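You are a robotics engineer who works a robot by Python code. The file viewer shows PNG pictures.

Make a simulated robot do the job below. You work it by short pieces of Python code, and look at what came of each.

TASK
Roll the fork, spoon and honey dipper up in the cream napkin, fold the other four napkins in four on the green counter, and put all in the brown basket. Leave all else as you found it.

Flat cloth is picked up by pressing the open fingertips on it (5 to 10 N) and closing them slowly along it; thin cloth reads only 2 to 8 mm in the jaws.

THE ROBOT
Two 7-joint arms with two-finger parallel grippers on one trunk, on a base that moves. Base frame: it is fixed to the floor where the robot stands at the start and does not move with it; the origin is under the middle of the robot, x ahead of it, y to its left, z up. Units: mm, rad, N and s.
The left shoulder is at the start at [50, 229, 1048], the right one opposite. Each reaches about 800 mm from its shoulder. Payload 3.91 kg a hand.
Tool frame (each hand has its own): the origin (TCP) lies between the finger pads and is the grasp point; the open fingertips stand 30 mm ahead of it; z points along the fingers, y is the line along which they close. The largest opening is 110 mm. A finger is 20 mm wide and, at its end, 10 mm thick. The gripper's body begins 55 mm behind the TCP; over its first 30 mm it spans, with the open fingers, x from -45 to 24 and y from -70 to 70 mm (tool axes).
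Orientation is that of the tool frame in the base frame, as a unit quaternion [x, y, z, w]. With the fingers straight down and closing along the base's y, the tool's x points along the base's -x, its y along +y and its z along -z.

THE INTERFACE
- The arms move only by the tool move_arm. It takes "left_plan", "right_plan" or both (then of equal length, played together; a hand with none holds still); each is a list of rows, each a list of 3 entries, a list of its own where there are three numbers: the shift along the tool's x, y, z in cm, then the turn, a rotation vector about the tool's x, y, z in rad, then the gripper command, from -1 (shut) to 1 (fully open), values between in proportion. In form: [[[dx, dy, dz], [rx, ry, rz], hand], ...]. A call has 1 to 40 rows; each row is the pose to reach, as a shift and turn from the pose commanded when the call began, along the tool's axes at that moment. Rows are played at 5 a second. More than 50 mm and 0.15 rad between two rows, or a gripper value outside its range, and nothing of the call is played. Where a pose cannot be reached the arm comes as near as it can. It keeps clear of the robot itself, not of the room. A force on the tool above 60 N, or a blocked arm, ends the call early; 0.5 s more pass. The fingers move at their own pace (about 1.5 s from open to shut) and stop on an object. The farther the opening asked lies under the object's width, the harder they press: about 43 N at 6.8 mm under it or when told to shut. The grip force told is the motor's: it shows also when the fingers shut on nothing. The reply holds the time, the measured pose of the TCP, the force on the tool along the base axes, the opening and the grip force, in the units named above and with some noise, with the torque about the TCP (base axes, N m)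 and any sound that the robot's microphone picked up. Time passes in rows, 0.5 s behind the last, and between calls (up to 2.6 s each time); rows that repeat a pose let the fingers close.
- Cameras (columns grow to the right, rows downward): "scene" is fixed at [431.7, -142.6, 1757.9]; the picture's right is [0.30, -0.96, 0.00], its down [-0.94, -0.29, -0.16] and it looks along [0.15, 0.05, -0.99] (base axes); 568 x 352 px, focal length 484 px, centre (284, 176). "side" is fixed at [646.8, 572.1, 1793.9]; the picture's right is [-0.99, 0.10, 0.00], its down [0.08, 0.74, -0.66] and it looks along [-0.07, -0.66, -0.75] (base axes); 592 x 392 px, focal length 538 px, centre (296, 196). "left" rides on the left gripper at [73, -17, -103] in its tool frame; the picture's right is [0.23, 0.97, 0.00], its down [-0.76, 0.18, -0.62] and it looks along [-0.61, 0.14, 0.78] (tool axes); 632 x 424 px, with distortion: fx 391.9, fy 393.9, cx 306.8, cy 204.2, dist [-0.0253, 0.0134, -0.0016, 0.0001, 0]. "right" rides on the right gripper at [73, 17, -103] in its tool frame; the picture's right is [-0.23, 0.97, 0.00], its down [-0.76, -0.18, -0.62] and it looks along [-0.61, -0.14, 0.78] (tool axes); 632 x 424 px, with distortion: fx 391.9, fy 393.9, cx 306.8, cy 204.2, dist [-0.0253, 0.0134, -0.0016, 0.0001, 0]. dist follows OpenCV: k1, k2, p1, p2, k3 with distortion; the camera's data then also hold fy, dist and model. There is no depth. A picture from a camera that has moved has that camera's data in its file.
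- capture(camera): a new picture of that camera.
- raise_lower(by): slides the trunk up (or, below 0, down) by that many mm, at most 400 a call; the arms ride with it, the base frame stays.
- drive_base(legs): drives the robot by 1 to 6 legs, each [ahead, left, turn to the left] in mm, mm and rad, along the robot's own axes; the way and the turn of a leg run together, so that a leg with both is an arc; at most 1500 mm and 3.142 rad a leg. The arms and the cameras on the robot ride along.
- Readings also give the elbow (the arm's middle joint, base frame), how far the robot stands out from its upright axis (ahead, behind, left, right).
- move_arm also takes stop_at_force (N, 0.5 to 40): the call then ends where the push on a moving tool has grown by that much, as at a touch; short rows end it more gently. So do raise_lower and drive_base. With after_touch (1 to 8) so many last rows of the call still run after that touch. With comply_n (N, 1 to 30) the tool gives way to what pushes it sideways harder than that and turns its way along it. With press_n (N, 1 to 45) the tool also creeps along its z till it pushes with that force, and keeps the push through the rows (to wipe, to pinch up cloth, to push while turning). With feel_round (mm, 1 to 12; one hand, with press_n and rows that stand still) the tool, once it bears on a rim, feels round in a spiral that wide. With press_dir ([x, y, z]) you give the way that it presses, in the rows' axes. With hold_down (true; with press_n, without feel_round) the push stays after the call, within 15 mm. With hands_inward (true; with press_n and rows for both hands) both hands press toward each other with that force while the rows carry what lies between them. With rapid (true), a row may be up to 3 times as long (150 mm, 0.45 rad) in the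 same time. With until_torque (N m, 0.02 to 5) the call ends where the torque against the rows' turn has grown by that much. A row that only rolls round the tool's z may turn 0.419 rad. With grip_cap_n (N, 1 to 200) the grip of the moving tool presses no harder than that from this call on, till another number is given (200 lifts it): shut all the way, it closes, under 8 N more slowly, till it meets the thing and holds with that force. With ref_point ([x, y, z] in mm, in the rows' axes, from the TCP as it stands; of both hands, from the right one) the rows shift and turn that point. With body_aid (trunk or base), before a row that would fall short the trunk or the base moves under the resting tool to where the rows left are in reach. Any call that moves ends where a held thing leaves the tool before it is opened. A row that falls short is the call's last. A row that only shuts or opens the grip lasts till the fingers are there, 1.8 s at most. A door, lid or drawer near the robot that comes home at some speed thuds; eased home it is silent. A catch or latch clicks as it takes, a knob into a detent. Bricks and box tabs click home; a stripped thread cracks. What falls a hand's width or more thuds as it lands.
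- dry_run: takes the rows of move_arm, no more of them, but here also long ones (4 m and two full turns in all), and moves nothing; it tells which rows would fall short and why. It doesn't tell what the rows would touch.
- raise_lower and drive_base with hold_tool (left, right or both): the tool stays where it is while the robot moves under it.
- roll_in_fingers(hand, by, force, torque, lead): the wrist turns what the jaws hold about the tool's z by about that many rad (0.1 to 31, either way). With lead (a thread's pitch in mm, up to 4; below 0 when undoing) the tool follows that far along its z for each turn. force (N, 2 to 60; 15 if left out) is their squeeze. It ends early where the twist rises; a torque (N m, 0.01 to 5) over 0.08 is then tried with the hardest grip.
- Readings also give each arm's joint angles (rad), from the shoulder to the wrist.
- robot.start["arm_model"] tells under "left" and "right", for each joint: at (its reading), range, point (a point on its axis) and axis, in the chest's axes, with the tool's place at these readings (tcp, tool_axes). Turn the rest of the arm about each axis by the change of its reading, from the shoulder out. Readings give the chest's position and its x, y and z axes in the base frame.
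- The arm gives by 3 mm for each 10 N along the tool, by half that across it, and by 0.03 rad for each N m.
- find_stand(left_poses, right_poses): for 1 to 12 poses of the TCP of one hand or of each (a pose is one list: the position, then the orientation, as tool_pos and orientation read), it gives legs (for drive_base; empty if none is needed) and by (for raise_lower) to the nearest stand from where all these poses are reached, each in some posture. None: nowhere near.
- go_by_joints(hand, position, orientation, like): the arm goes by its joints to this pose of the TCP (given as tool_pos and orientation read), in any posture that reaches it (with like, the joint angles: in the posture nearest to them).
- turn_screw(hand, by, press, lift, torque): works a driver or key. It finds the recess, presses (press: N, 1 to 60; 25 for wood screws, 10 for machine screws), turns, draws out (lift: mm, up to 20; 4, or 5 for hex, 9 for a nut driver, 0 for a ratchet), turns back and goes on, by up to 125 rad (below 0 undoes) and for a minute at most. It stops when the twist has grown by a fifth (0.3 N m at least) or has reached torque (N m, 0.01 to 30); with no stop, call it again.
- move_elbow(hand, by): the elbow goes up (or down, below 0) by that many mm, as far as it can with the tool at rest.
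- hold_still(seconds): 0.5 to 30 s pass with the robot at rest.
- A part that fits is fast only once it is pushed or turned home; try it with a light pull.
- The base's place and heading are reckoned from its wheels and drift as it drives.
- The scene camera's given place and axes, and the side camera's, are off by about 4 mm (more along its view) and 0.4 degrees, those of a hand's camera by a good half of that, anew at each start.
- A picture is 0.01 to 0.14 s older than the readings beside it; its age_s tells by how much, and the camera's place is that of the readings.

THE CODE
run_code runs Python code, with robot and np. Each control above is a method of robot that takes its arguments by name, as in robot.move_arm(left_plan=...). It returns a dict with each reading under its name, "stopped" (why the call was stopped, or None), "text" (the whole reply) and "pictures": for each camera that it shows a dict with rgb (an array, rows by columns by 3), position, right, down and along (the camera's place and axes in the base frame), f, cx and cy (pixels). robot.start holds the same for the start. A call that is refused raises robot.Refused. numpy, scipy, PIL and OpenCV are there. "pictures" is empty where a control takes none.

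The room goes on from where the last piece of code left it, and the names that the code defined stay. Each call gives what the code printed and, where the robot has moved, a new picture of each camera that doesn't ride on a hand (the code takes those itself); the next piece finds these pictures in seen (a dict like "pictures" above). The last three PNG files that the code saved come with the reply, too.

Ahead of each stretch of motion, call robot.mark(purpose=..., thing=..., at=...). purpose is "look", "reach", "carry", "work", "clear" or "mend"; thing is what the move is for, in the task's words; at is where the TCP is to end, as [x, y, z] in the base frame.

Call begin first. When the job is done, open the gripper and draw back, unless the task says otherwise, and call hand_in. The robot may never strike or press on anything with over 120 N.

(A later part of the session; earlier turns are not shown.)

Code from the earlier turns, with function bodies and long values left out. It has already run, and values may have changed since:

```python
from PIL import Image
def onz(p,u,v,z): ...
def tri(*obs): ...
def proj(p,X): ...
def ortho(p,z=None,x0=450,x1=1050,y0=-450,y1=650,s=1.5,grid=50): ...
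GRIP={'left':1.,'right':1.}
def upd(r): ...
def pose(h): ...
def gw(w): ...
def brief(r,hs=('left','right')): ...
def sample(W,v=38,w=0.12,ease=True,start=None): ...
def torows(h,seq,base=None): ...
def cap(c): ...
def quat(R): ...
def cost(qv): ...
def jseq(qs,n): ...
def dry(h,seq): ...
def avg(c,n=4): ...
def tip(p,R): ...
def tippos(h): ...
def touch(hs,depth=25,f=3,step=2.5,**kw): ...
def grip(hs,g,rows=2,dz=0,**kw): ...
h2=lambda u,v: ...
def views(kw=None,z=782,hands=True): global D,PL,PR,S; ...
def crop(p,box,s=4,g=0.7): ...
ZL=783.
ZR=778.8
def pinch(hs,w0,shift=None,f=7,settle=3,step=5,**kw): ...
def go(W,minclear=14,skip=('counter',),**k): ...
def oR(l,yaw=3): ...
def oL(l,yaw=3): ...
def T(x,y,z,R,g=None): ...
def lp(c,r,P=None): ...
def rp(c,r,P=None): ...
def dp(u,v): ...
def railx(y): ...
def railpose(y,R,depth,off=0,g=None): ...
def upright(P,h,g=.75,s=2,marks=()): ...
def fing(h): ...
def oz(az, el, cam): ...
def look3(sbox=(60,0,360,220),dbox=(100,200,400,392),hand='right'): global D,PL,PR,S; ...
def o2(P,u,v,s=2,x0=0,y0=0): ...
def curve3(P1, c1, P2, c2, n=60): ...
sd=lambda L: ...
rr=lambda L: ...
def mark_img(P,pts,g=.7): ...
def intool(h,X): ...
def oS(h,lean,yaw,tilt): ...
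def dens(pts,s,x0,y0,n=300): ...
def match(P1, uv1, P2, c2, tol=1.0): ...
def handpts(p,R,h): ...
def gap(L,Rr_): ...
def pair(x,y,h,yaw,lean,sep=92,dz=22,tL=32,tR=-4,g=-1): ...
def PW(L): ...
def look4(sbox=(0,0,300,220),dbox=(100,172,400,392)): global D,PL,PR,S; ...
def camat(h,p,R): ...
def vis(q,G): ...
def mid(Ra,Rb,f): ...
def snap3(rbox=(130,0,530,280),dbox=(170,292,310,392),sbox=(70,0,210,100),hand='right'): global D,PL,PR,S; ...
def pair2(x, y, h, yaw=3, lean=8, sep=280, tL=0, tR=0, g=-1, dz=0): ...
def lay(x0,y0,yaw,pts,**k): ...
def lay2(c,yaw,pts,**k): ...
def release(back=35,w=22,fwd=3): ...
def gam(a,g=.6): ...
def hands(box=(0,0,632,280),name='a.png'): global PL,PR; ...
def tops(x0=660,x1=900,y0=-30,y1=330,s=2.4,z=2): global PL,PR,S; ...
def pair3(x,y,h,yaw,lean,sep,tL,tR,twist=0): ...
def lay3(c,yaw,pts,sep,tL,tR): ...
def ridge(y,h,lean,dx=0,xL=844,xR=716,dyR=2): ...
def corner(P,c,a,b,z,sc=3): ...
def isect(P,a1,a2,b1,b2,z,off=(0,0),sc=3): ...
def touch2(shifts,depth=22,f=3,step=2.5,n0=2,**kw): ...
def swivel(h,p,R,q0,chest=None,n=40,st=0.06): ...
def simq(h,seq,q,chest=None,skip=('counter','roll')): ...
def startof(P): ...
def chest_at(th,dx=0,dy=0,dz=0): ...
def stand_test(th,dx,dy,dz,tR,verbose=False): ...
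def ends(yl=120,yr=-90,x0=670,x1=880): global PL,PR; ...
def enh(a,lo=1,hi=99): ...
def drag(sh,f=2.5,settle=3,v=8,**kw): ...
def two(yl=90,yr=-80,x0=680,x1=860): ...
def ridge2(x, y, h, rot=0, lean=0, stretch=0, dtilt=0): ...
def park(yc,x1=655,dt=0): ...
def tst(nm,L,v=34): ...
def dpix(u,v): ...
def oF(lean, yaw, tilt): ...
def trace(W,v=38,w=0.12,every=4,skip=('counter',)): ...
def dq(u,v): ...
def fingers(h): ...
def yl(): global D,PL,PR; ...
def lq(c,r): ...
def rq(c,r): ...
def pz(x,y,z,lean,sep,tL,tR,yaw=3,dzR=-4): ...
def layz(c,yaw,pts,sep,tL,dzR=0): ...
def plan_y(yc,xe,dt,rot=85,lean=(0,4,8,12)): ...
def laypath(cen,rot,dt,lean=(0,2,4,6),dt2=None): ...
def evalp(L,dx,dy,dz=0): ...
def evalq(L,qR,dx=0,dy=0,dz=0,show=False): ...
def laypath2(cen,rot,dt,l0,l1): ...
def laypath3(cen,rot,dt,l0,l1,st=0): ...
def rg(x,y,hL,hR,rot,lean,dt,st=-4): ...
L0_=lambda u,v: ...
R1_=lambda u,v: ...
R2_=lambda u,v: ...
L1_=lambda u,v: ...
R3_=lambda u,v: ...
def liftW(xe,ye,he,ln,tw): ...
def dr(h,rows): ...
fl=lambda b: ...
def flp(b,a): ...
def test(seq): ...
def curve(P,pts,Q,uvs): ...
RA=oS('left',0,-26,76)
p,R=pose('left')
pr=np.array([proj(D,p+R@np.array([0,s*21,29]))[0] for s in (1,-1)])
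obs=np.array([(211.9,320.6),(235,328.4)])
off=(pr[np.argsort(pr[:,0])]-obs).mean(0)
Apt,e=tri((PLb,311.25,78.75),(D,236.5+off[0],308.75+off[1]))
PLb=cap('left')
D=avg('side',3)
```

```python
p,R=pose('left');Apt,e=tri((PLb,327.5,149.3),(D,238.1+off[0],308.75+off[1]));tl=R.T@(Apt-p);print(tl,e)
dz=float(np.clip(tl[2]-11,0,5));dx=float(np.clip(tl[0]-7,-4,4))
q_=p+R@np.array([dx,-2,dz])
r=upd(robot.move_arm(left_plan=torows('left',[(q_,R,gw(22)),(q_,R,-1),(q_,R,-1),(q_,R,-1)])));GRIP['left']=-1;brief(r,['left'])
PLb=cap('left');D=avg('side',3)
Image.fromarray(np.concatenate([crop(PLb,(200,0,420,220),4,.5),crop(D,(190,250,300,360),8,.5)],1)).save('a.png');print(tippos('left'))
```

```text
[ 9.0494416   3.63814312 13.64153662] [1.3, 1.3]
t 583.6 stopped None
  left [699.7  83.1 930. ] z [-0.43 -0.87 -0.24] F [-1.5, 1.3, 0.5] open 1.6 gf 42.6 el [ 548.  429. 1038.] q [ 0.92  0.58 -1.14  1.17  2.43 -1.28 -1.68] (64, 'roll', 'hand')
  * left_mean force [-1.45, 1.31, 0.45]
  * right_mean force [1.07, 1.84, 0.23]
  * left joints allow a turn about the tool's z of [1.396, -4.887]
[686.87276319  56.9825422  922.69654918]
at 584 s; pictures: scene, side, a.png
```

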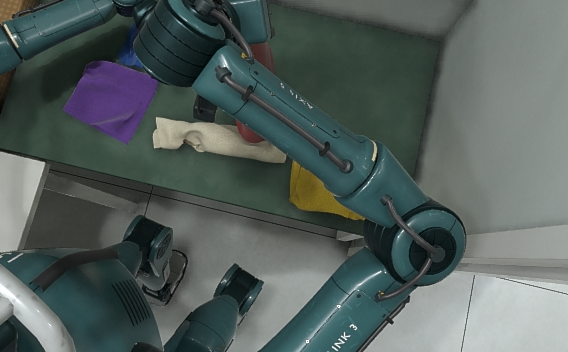

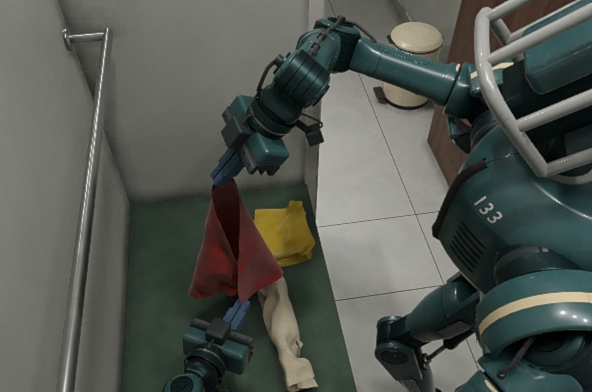

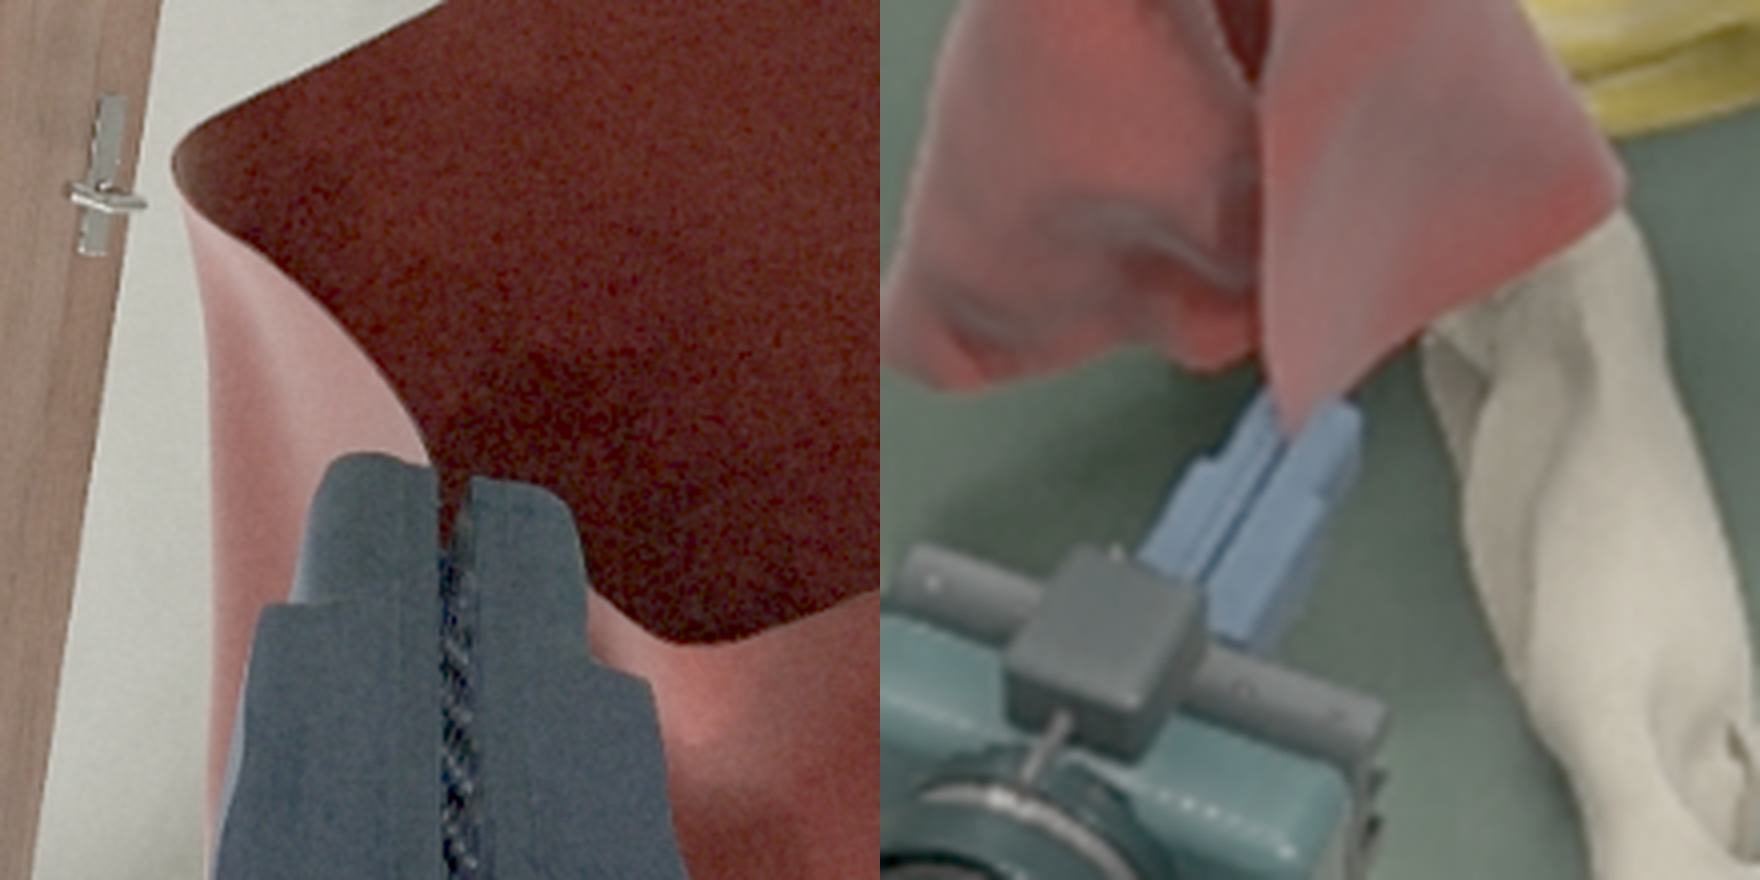

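```python
def pf(x,y,h,yaw,lean,sep,tL,tR,dzR=0):
    a,b=pair3(x,y,h,yaw,lean,sep,tL,tR);b=flp(b,180);return a,(b[0]+[0,0,dzR],b[1],-1)
a,b=pf(728,12,312,4,18,272,10,-20)
Ra,Rb=pose('left')[1],pose('right')[1]
W={'left':[T(700,135,ZL+205,mid(Ra,a[1],.4),-1),T(712,158,ZL+275,mid(Ra,a[1],.75),-1),a],
   'right':[T(716,-35,ZR+408,mid(Rb,b[1],.35),-1),T(728,-88,ZR+365,mid(Rb,b[1],.72),-1),b]}
S_=sample(W,v=30);print([round(np.linalg.norm((l[0]+l[1][:,2]*30)-(r_[0]+r_[1][:,2]*30))) for l,r_ in zip(S_['left'],S_['right'])])
trace(W,v=30,every=3)
```

```text
[267, 264, 262, 262, 262, 262, 261, 258, 257, 256, 257, 260, 263, 265, 267, 269, 271, 272]
    left 2 0 [ 1.01  0.8  -1.19  1.46  2.3  -1.12 -1.44] [ 538.  487. 1078.] (119, 'back', 'fore')
    left 5 0 [ 1.18  0.96 -1.27  1.7   2.08 -1.05 -1.11] [ 529.  523. 1127.] (134, 'back', 'hand')
    left 8 0 [ 1.37  0.99 -1.32  1.83  1.86 -1.1  -0.78] [ 531.  529. 1162.] (114, 'rail', 'fore')
    left 11 0 [ 1.54  0.96 -1.36  1.9   1.69 -1.25 -0.51] [ 541.  520. 1191.] (114, 'rail', 'hand')
    left 14 0 [ 1.67  0.86 -1.4   1.92  1.56 -1.42 -0.3 ] [ 559.  494. 1219.] (106, 'rail', 'hand')
    left 17 0 [ 1.75  0.75 -1.44  1.9   1.49 -1.55 -0.17] [ 574.  466. 1239.] (105, 'rail', 'hand')
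  worst (74, 'roll', 'hand', 0)
    right 2 0 [ 1.7   0.3  -1.17  1.73  1.14 -1.81  1.  ] [ 489. -259. 1242.] (42, 'frame', 'upper')
    right 5 0 [ 1.7   0.28 -1.17  1.69  1.09 -1.89  1.29] [ 492. -254. 1240.] (48, 'frame', 'upper')
    right 8 0 [ 1.66  0.28 -1.16  1.65  1.04 -1.95  1.57] [ 494. -254. 1230.] (47, 'frame', 'upper')
    right 11 0 [ 1.6   0.3  -1.16  1.61  1.   -1.99  1.84] [ 493. -260. 1211.] (41, 'frame', 'upper')
    right 14 0 [ 1.55  0.32 -1.18  1.55  0.99 -1.99  2.12] [ 491. -266. 1196.] (36, 'frame', 'upper')
    right 17 0 [ 1.49  0.33 -1.16  1.51  0.96 -1.98  2.3 ] [ 489. -268. 1178.] (33, 'frame', 'upper')
  worst (33, 'frame', 'upper', 17)
every row is in reach
gap 101.0
at 584 s; pictures: scene, side
```

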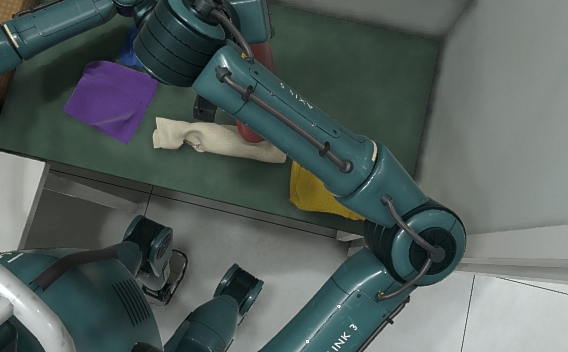

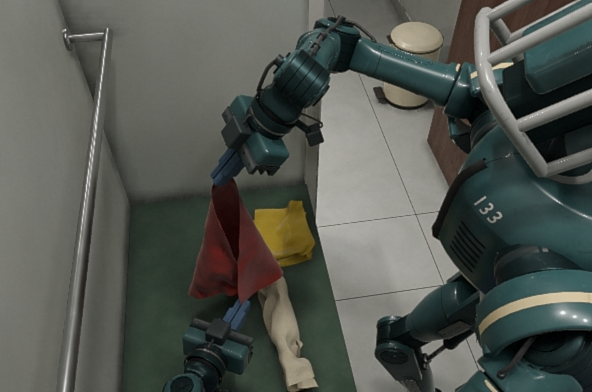

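```python
a,b=pf(730,12,312,4,18,272,10,-17)
W={'left':[T(700,135,ZL+205,mid(Ra,a[1],.4),-1),T(712,158,ZL+275,mid(Ra,a[1],.75),-1),a],
   'right':[T(716,-35,ZR+408,mid(Rb,b[1],.35),-1),T(730,-88,ZR+365,mid(Rb,b[1],.72),-1),b]}
robot.mark(purpose='work',thing='red napkin',at=[722,12,1120])
r=go(W,v=28,w=.11,minclear=20)
r=upd(robot.hold_still(seconds=1.0))
PL=cap('left');PR=cap('right');S=avg('scene',2);D=avg('side',3)
Image.fromarray(np.concatenate([gam(PL['rgb']),gam(PR['rgb'])],1)).save('a.png')
Image.fromarray(np.concatenate([crop(D,(120,150,360,392),4,.6),crop(S,(140,0,380,242),4,.7)],1)).save('b.png')
```

```text
t 587.9 stopped None
  left [ 710.8  153.  1123.4] z [ 0.32 -0.16 -0.94] F [-1.0, 0.4, 0.1] open 1.6 gf 42.9 el [ 574.  466. 1236.] q [ 1.74  0.75 -1.42  1.89  1.49 -1.55 -0.18] (103, 'rail', 'hand')
  right [ 730.7 -115.8 1118.8] z [ 0.32 -0.28 -0.91] F [0.7, 0.6, 0.0] open 1.6 gf 42.7 el [ 477. -286. 1230.] q [ 1.68  0.4  -1.42  1.51  1.22 -1.78  2.38] (16, 'frame', 'upper')
  * left joints allow a turn about the tool's z of [2.793, -3.142]
  * right joints allow a turn about the tool's z of [0.698, -5.411]
at 589 s; pictures: scene, side, a.png, b.png
```

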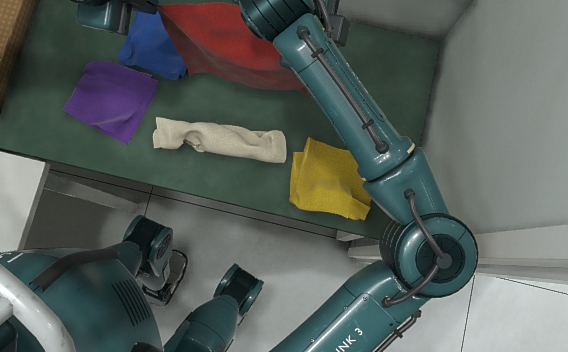

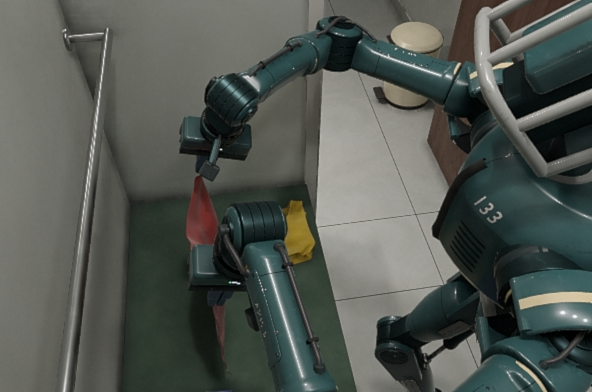

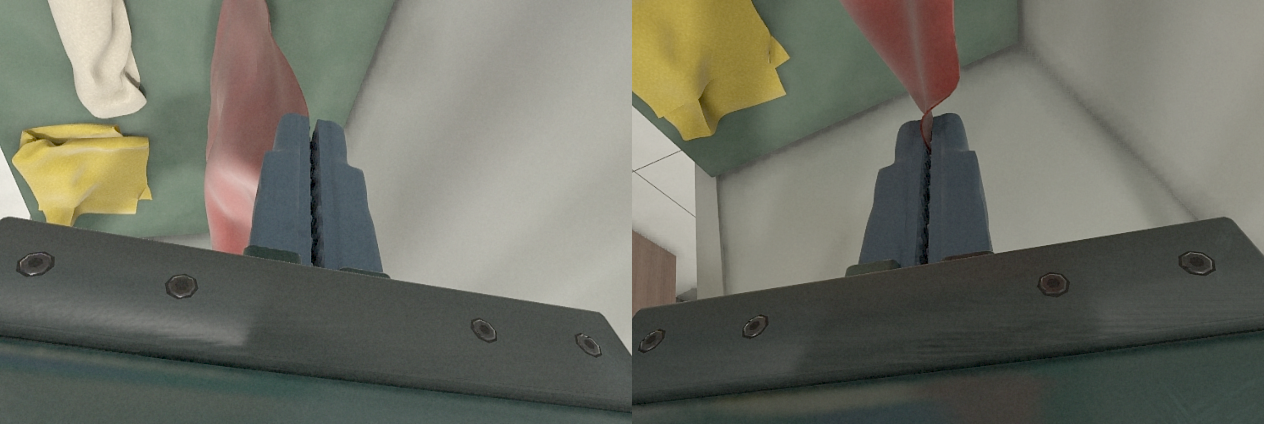

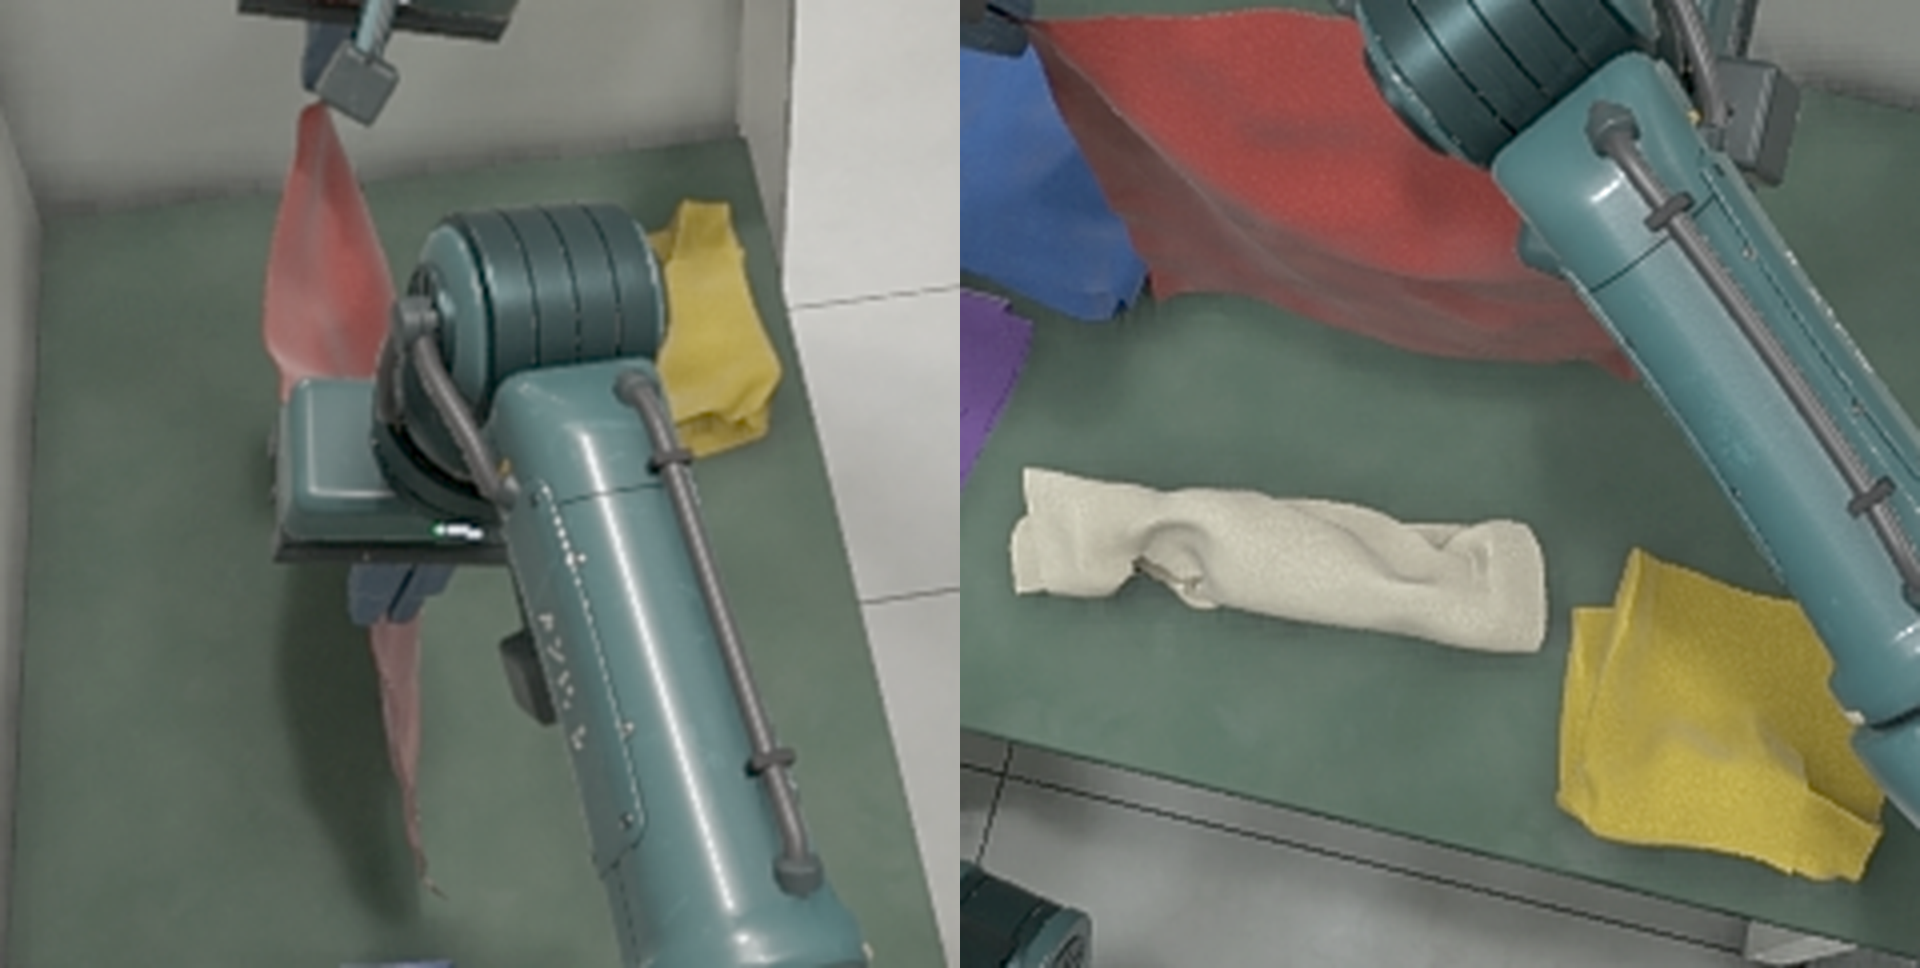

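```python
print('left low corner',tri((D,120+438/4,150+893/4),(S,140+195/4,300/4)))
def layf(c,yaw,pts,tL=14):
    a=np.radians(yaw);u=np.array([np.cos(a),np.sin(a)]);e=np.array([-u[1],u[0]])
    return [pf(*(np.array(c)+u*s+e*t),h,yaw,l,sep,tL,tR) for s,t,h,l,tR,sep in pts]
for l0,t0 in ((12,-18),(8,-16),(14,-22)):
    L=layf((706,8),4,[(6,2,298,l0,t0,283)],12)+layf((706,8),4,[(18,0,278,l0,t0,283),(55,0,256,l0+2,t0,283),(105,0,212,18,-16,283),(148,0,158,23,-12,283),(178,0,110,28,-8,283)],16)
    tst(str((l0,t0)),L,v=30)
```

```text
left low corner (array([720.9, 145.8, 823.9]), [5.9, 5.9])
(12, -18)
   {'clear': (27, 'back', 'hand', 10), 'ikerr': 0.0, 'lim': (0.46, 6, 0), 'el': [582.0, 443.0, 1134.0]}
   {'clear': (13, 'frame', 'upper', 0), 'ikerr': 0.0, 'lim': (0.19, 6, 0), 'el': [508.0, -194.0, 1126.0]}
   every row is in reach
(8, -16)
   {'clear': (27, 'back', 'hand', 11), 'ikerr': 0.0, 'lim': (0.45, 6, 0), 'el': [582.0, 443.0, 1134.0]}
   {'clear': (15, 'frame', 'upper', 0), 'ikerr': 0.0, 'lim': (0.15, 6, 1), 'el': [508.0, -194.0, 1126.0]}
   every row is in reach
(14, -22)
   {'clear': (27, 'back', 'hand', 10), 'ikerr': 0.0, 'lim': (0.47, 6, 0), 'el': [582.0, 443.0, 1134.0]}
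   {'clear': (15, 'frame', 'upper', 0), 'ikerr': 0.0, 'lim': (0.18, 6, 0), 'el': [508.0, -194.0, 1126.0]}
   every row is in reach
at 589 s; pictures: scene, side
```

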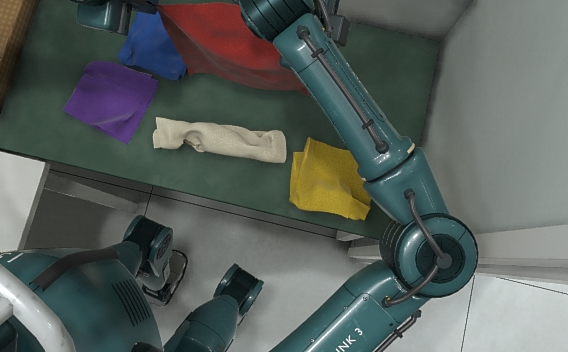

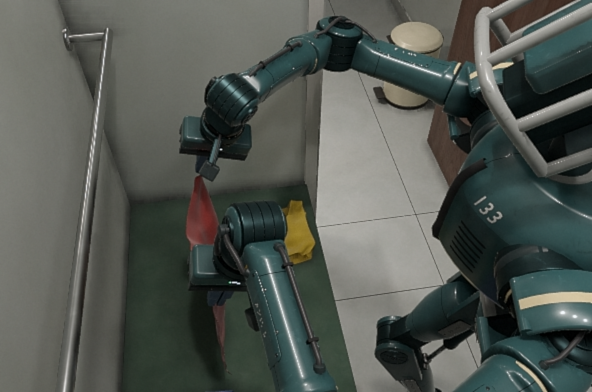

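```python
robot.mark(purpose='work',thing='red napkin',at=[712,12,1110])
r=go(PW([pf(718,13,302,4,10,283,12,-20)]),v=12,minclear=12)
r=upd(robot.hold_still(seconds=0.6))
PL=cap('left');PR=cap('right');S=avg('scene',3);D=avg('side',3)
Image.fromarray(np.concatenate([gam(PL['rgb']),gam(PR['rgb'])],1)).save('a.png')
Image.fromarray(np.concatenate([crop(D,(120,150,360,392),4,.6),crop(S,(140,0,380,242),4,.7)],1)).save('b.png')
```

```text
t 590.0 stopped None
  left [ 702.5  159.9 1114.9] z [ 0.19 -0.19 -0.96] F [-0.6, 0.1, 0.3] open 1.6 gf 42.6 el [ 571.  473. 1228.] q [ 1.7   0.77 -1.4   1.85  1.61 -1.56 -0.23] (102, 'rail', 'hand')
  right [ 722.  -119.  1108.4] z [ 0.18 -0.32 -0.93] F [0.6, 0.3, 0.0] open 1.6 gf 43.0 el [ 483. -273. 1240.] q [ 1.72  0.35 -1.5   1.42  1.33 -1.83  2.34] (28, 'frame', 'upper')
  * left joints allow a turn about the tool's z of [2.618, -3.142]
  * right joints allow a turn about the tool's z of [0.698, -5.236]
at 592 s; pictures: scene, side, a.png, b.png
```

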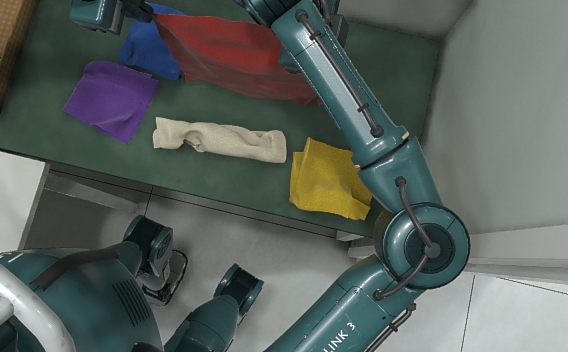

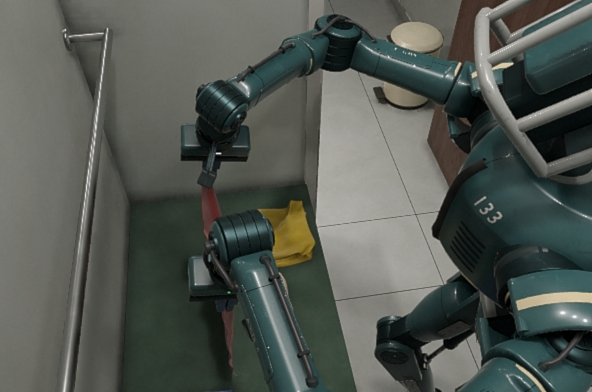

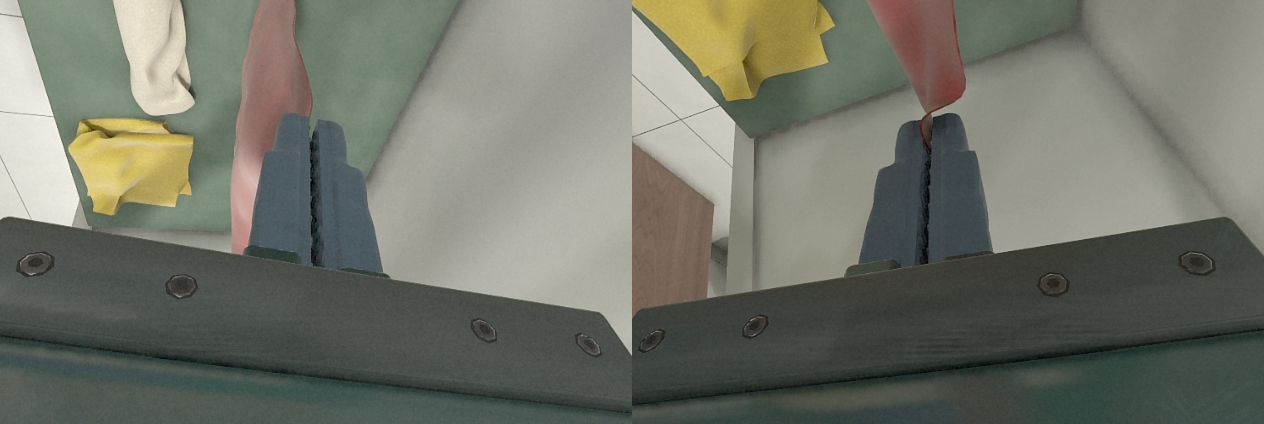

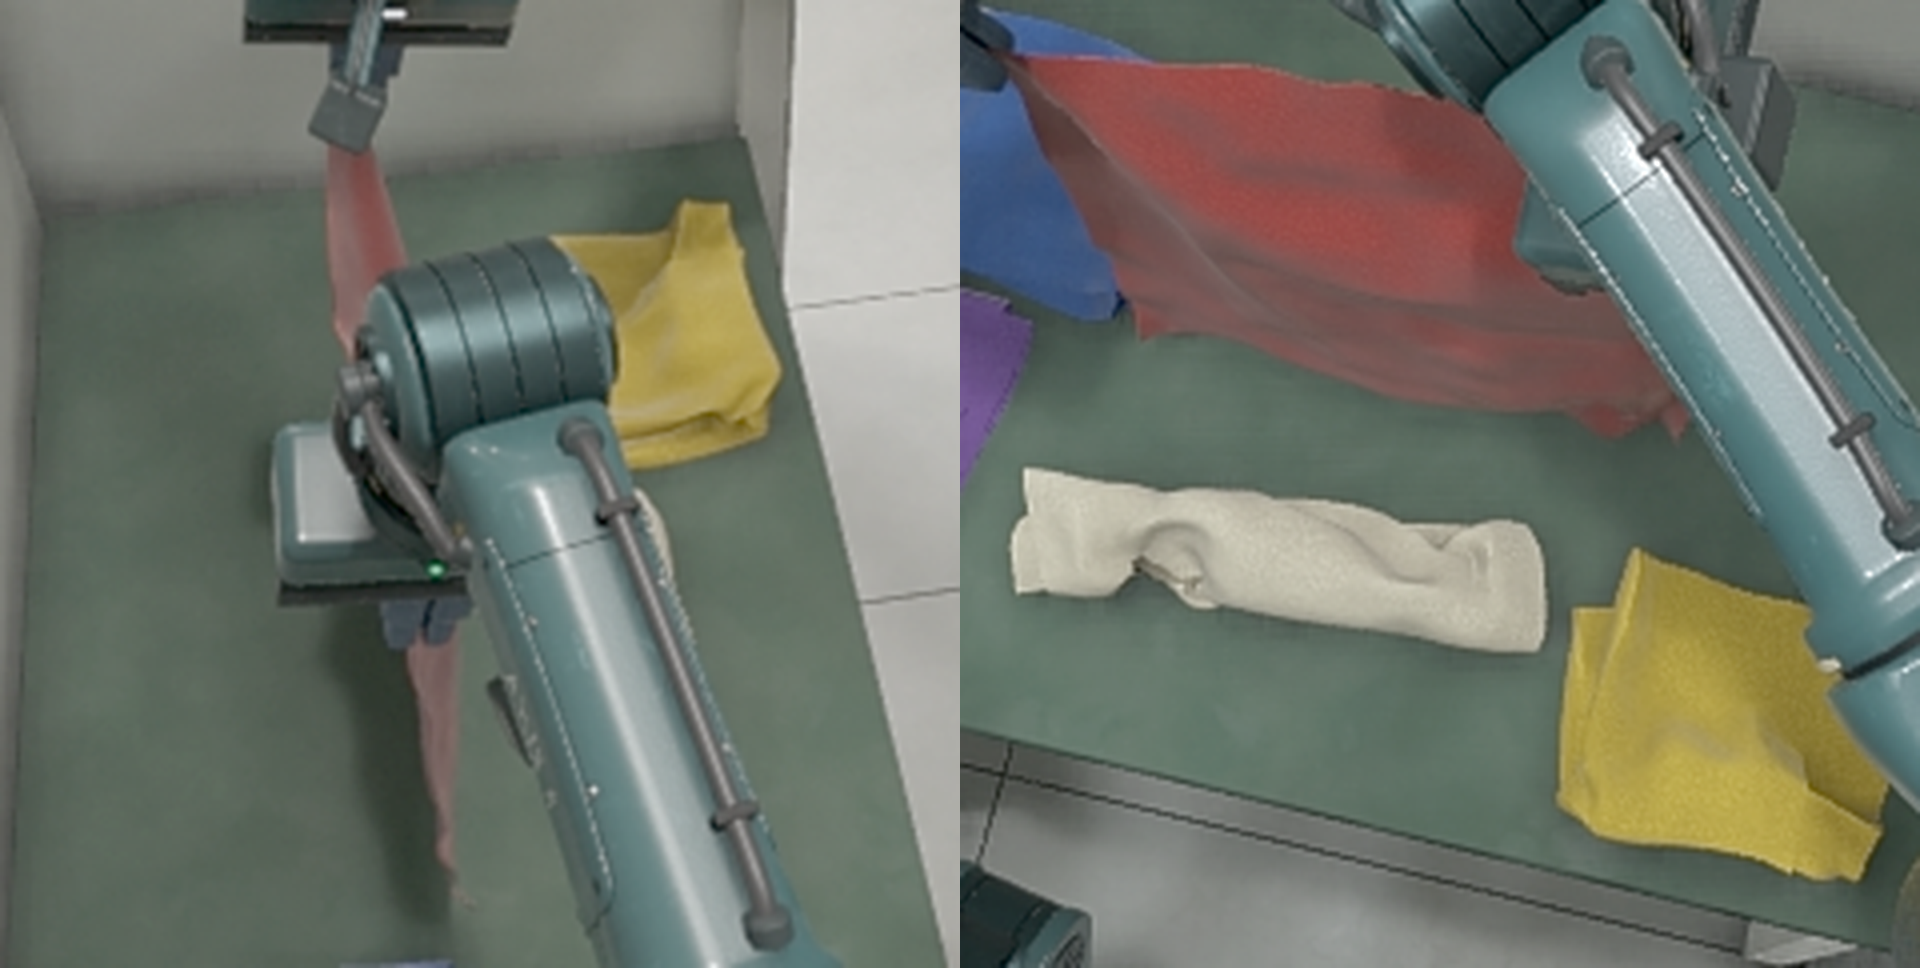

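```python
c_,e=tri((D,237.5+off[0],376+off[1]),(S,185.5,84.5));print(c_,e)
for uv in ((185.5,84.5),(215,84),(245,96),(275,102),(303,109),(320,110)): print(onz(S,*uv,c_[2]).round(), onz(S,*uv,795).round())
print([tippos(h).round() for h in ('left','right')])
```

```text
[705.9 151.4 804.6] [6.4, 6.4]
[700. 153. 805.] [702. 156. 795.]
[719.  95. 805.] [721.  98. 795.]
[712.  28. 805.] [715.  30. 795.]
[718. -34. 805.] [721. -33. 795.]
[721. -93. 805.] [724. -93. 795.]
[ 729. -127.  805.] [ 732. -127.  795.]
[array([ 708.,  154., 1086.]), array([ 728., -128., 1080.])]
at 592 s; pictures: none, as the robot has not moved
```

```python
L=[pf(706,12,293,4,9,285,12,-21),pf(724,12,277,4,10,285,12,-20),pf(762,13,257,4,13,285,13,-18),pf(809,15,213,4,19,285,15,-15),pf(852,17,160,4,25,285,16,-12),pf(885,18,110,4,31,285,17,-9)]
tst('run',L,v=28)
r=go(PW(L),v=[14,20,28,30,30,26],minclear=15)
views(dict(x0=620,x1=940,y0=-200,y1=200,s=2.2,grid=25))
```

```text
run
   {'clear': (31, 'back', 'hand', 11), 'ikerr': 0.0, 'lim': (0.46, 6, 0), 'el': [579.0, 448.0, 1131.0]}
   {'clear': (24, 'frame', 'upper', 0), 'ikerr': 0.0, 'lim': (0.16, 6, 0), 'el': [506.0, -206.0, 1128.0]}
   every row is in reach
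t 594.4 stopped None
  left [859.5 167.9 916.8] z [ 0.51 -0.25 -0.82] F [-1.8, 1.0, 0.4] open 1.6 gf 43.0 el [ 580.  447. 1133.] q [ 1.32  0.68 -1.58  1.43  1.03 -0.87 -0.44] (32, 'back', 'hand')
  right [ 878.8 -120.2  914.1] z [ 0.52 -0.12 -0.85] F [0.8, 1.6, 0.4] open 1.6 gf 42.9 el [ 506. -205. 1130.] q [ 1.36  0.12 -1.58  0.75  1.04 -0.98  2.14] (31, 'back', 'hand')
  * left joints allow a turn about the tool's z of [2.793, -4.538]
  * right joints allow a turn about the tool's z of [0.873, -5.236]
at 595 s; pictures: scene, side, a.png, b.png
```

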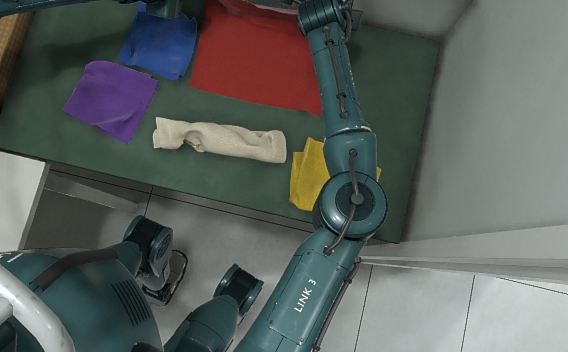

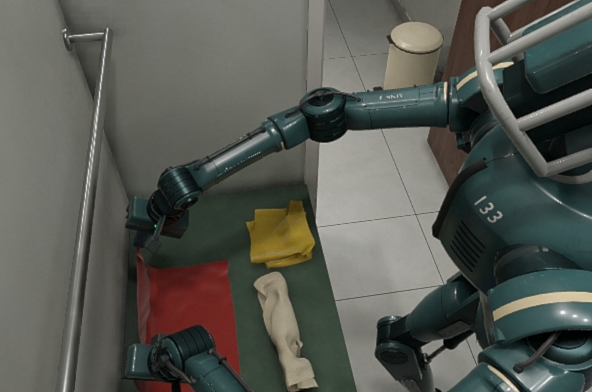

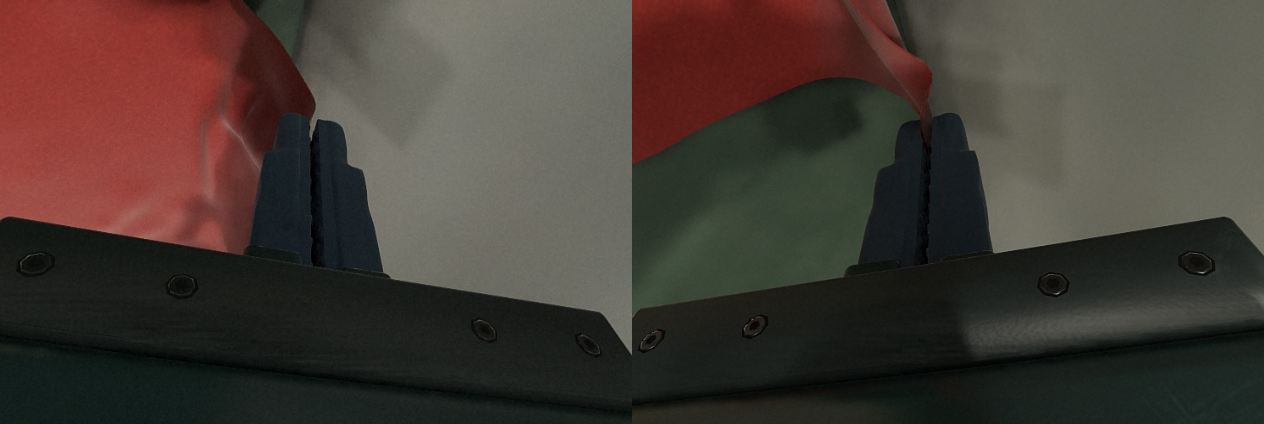

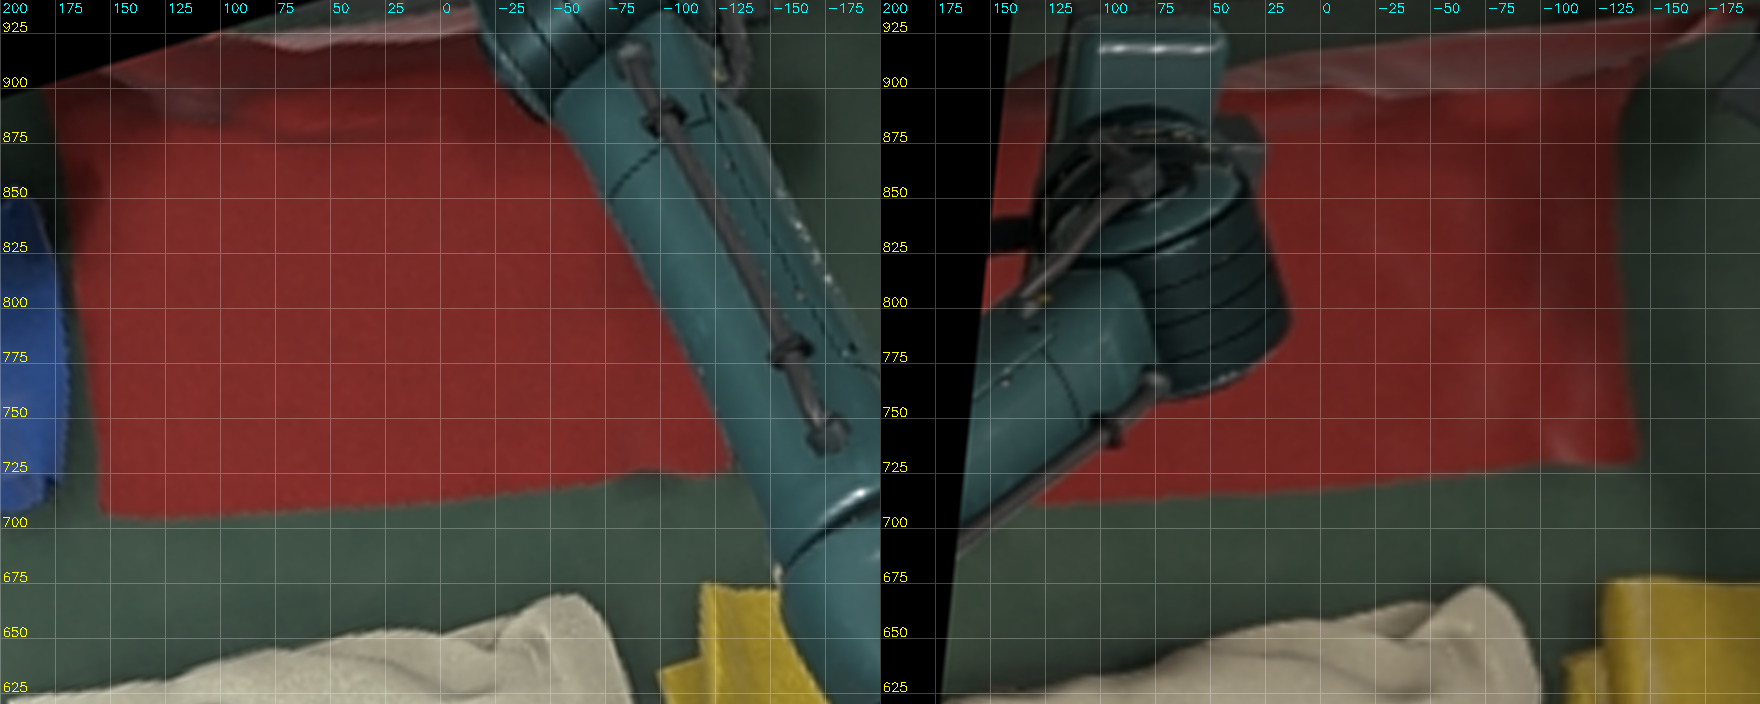

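```python
c=(717,6)
L=layf(c,4,[(146,0,109,27,-14,284),(110,0,96,23,-16,284),(77,0,65,22,-16,283),(56,0,33,23,-15,283),(47,0,14,24,-14,282)],15)
tst('back',L,v=20)
robot.mark(purpose='work',thing='red napkin',at=[752,9,822])
r=go(PW(L),v=20,minclear=15)
views(dict(x0=620,x1=940,y0=-200,y1=200,s=2.2,grid=25))
```

```text
back
   {'clear': (39, 'back', 'hand', 0), 'ikerr': 0.0, 'lim': (0.81, 4, 9), 'el': [559.0, 464.0, 1093.0]}
   {'clear': (35, 'frame', 'upper', 9), 'ikerr': 0.0, 'lim': (0.46, 7, 9), 'el': [471.0, -268.0, 1095.0]}
   every row is in reach
t 597.3 stopped None
  left [741.4 157.6 823.5] z [ 0.41 -0.23 -0.88] F [-1.2, 0.8, 0.5] open 1.6 gf 43.8 el [ 558.  464. 1091.] q [ 1.14  0.73 -1.66  1.71  0.78 -0.92 -0.11] (26, 'roll', 'hand')
  right [ 761.  -125.9  819.7] z [ 0.41 -0.21 -0.89] F [0.8, 1.3, 0.2] open 1.6 gf 43.0 el [ 471. -269. 1097.] q [ 1.25  0.35 -1.75  1.26  0.84 -1.11  2.55] (24, 'roll', 'hand')
  * left joints allow a turn about the tool's z of [3.491, -4.189]
  * right joints allow a turn about the tool's z of [1.571, -5.76]
at 597 s; pictures: scene, side, a.png, b.png
```

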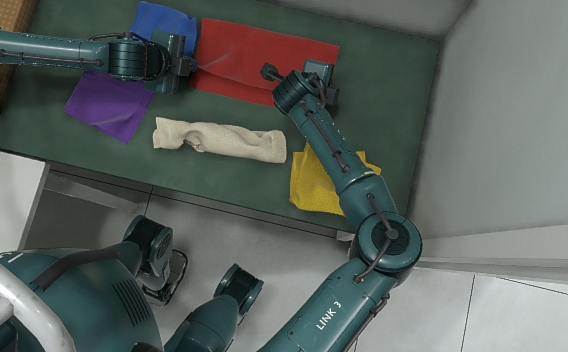

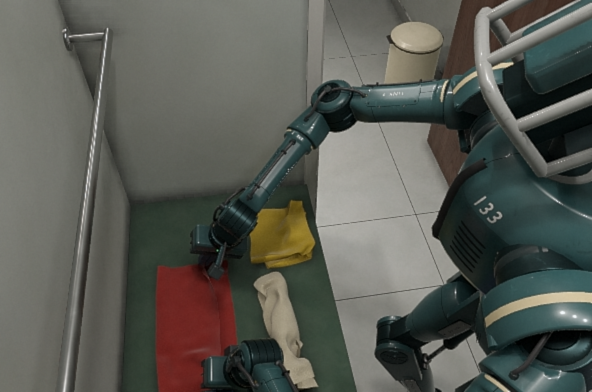

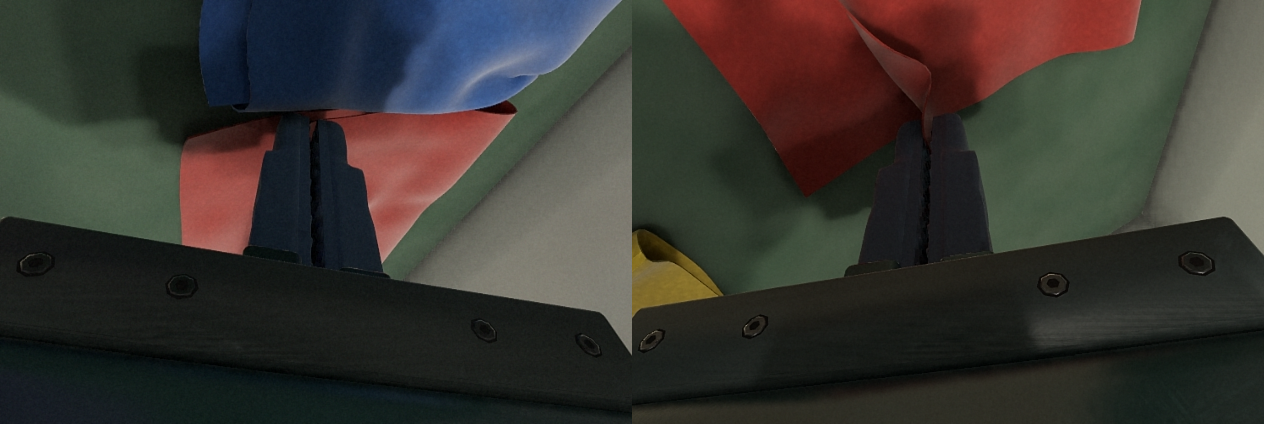

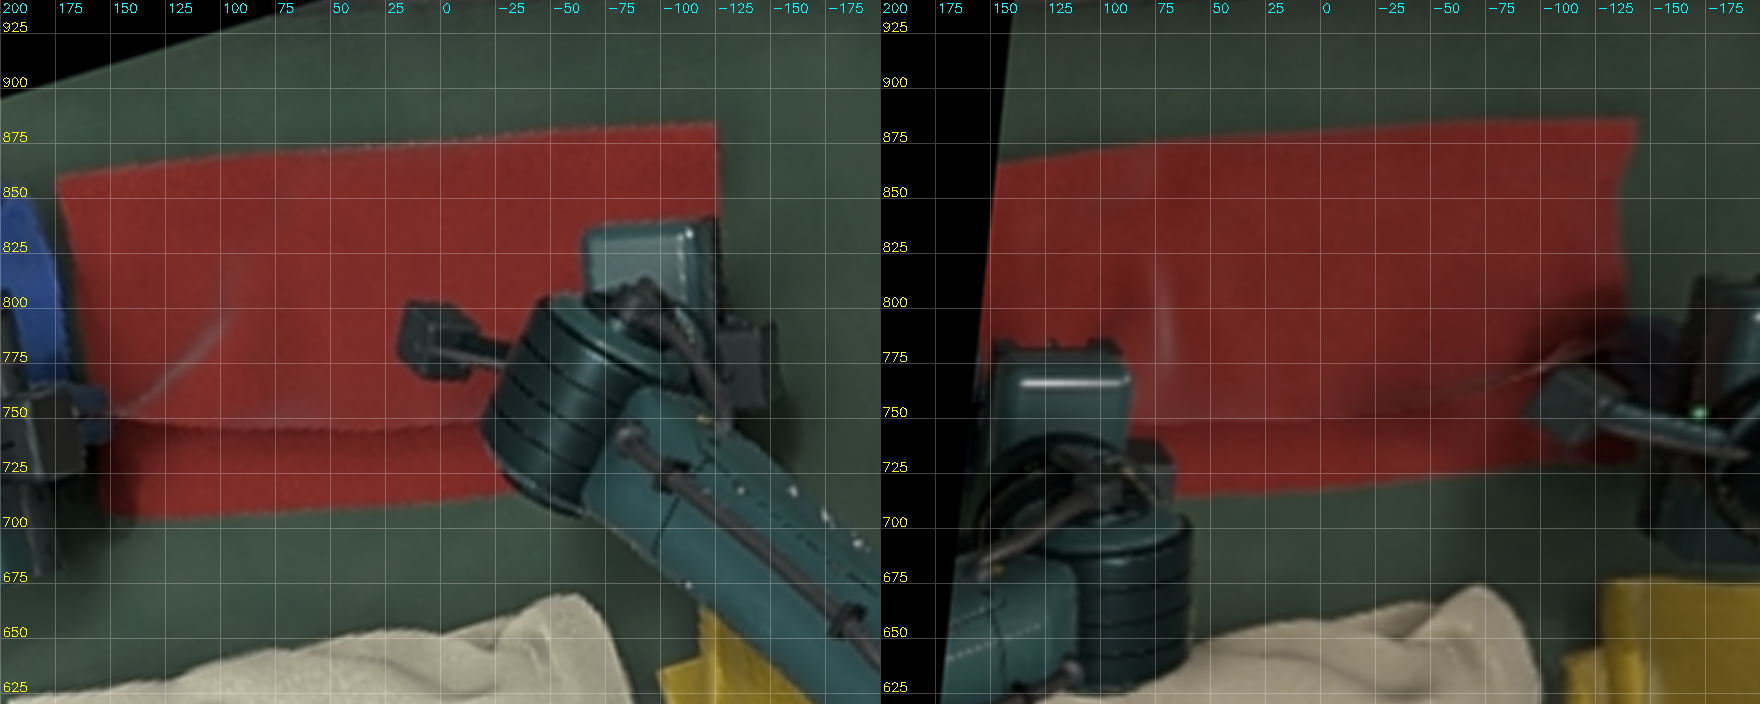

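```python
A1=layf(c,4,[(34,0,15,24,-15,283)],15)[0]
u=np.array([np.cos(np.radians(4)),np.sin(np.radians(4)),0])
tl_,tr_=[x[0]+x[1][:,2]*30 for x in A1]
Ra=pf(0,0,0,4,19,283,15,-17)[1][1];Rb=pf(0,0,0,4,9,283,15,-22)[1][1]
W={'left':[A1[0],T(*(tl_-u*2+[0,0,4]),A1[0][1],gw(22)),T(*(tl_-u*16+[0,3,36]),A1[0][1],gw(30))],
   'right':[A1[1],T(*(tr_-u*2+[0,0,4]),Ra,gw(22)),T(*(tr_+[-15,2,35]),Rb,gw(30))]}
robot.mark(purpose='work',thing='red napkin',at=[739,8,823])
r=go({h:W[h][:1] for h in W},v=8,minclear=15)
S=avg('scene',3);Image.fromarray(gam(ortho(S,782,x0=660,x1=920,y0=-170,y1=200,s=3,grid=25),.7)).save('c.png')
robot.mark(purpose='clear',thing='red napkin',at=[724,8,860])
r=go({h:W[h][1:] for h in W},v=[8,16],minclear=15)
views(dict(x0=620,x1=940,y0=-200,y1=200,s=2.2,grid=25))
```

```text
t 598.6 stopped None
  left [729.2 156.2 824.1] z [ 0.42 -0.23 -0.88] F [-1.3, 0.8, 0.3] open 1.6 gf 42.6 el [ 555.  469. 1089.] q [ 1.13  0.74 -1.66  1.76  0.74 -0.94 -0.07] (26, 'roll', 'hand')
  right [ 748.6 -124.6  820. ] z [ 0.41 -0.23 -0.88] F [1.0, 1.1, 0.1] open 1.6 gf 43.1 el [ 468. -275. 1097.] q [ 1.25  0.37 -1.76  1.33  0.81 -1.15  2.6 ] (23, 'roll', 'hand')
  * left joints allow a turn about the tool's z of [3.665, -4.189]
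  * right joints allow a turn about the tool's z of [1.396, -5.934]
t 600.0 stopped None
  left [712.9 158.3 860.8] z [ 0.41 -0.23 -0.88] F [-1.2, 0.8, 0.5] open 30.4 gf 0.1 el [ 553.  481. 1105.] q [ 1.18  0.79 -1.63  1.89  0.78 -1.04 -0.05] (63, 'roll', 'hand')
  right [ 741.5 -120.   855.8] z [ 0.17 -0.36 -0.92] F [0.7, 0.2, -0.3] open 30.4 gf 0.0 el [ 493. -238. 1120.] q [ 1.34  0.23 -1.75  1.18  1.06 -1.44  2.4 ] (63, 'frame', 'upper')
  * left joints allow a turn about the tool's z of [3.491, -4.189]
  * right joints allow a turn about the tool's z of [0.698, -5.411]
at 600 s; pictures: scene, side, c.png, a.png, b.png
```

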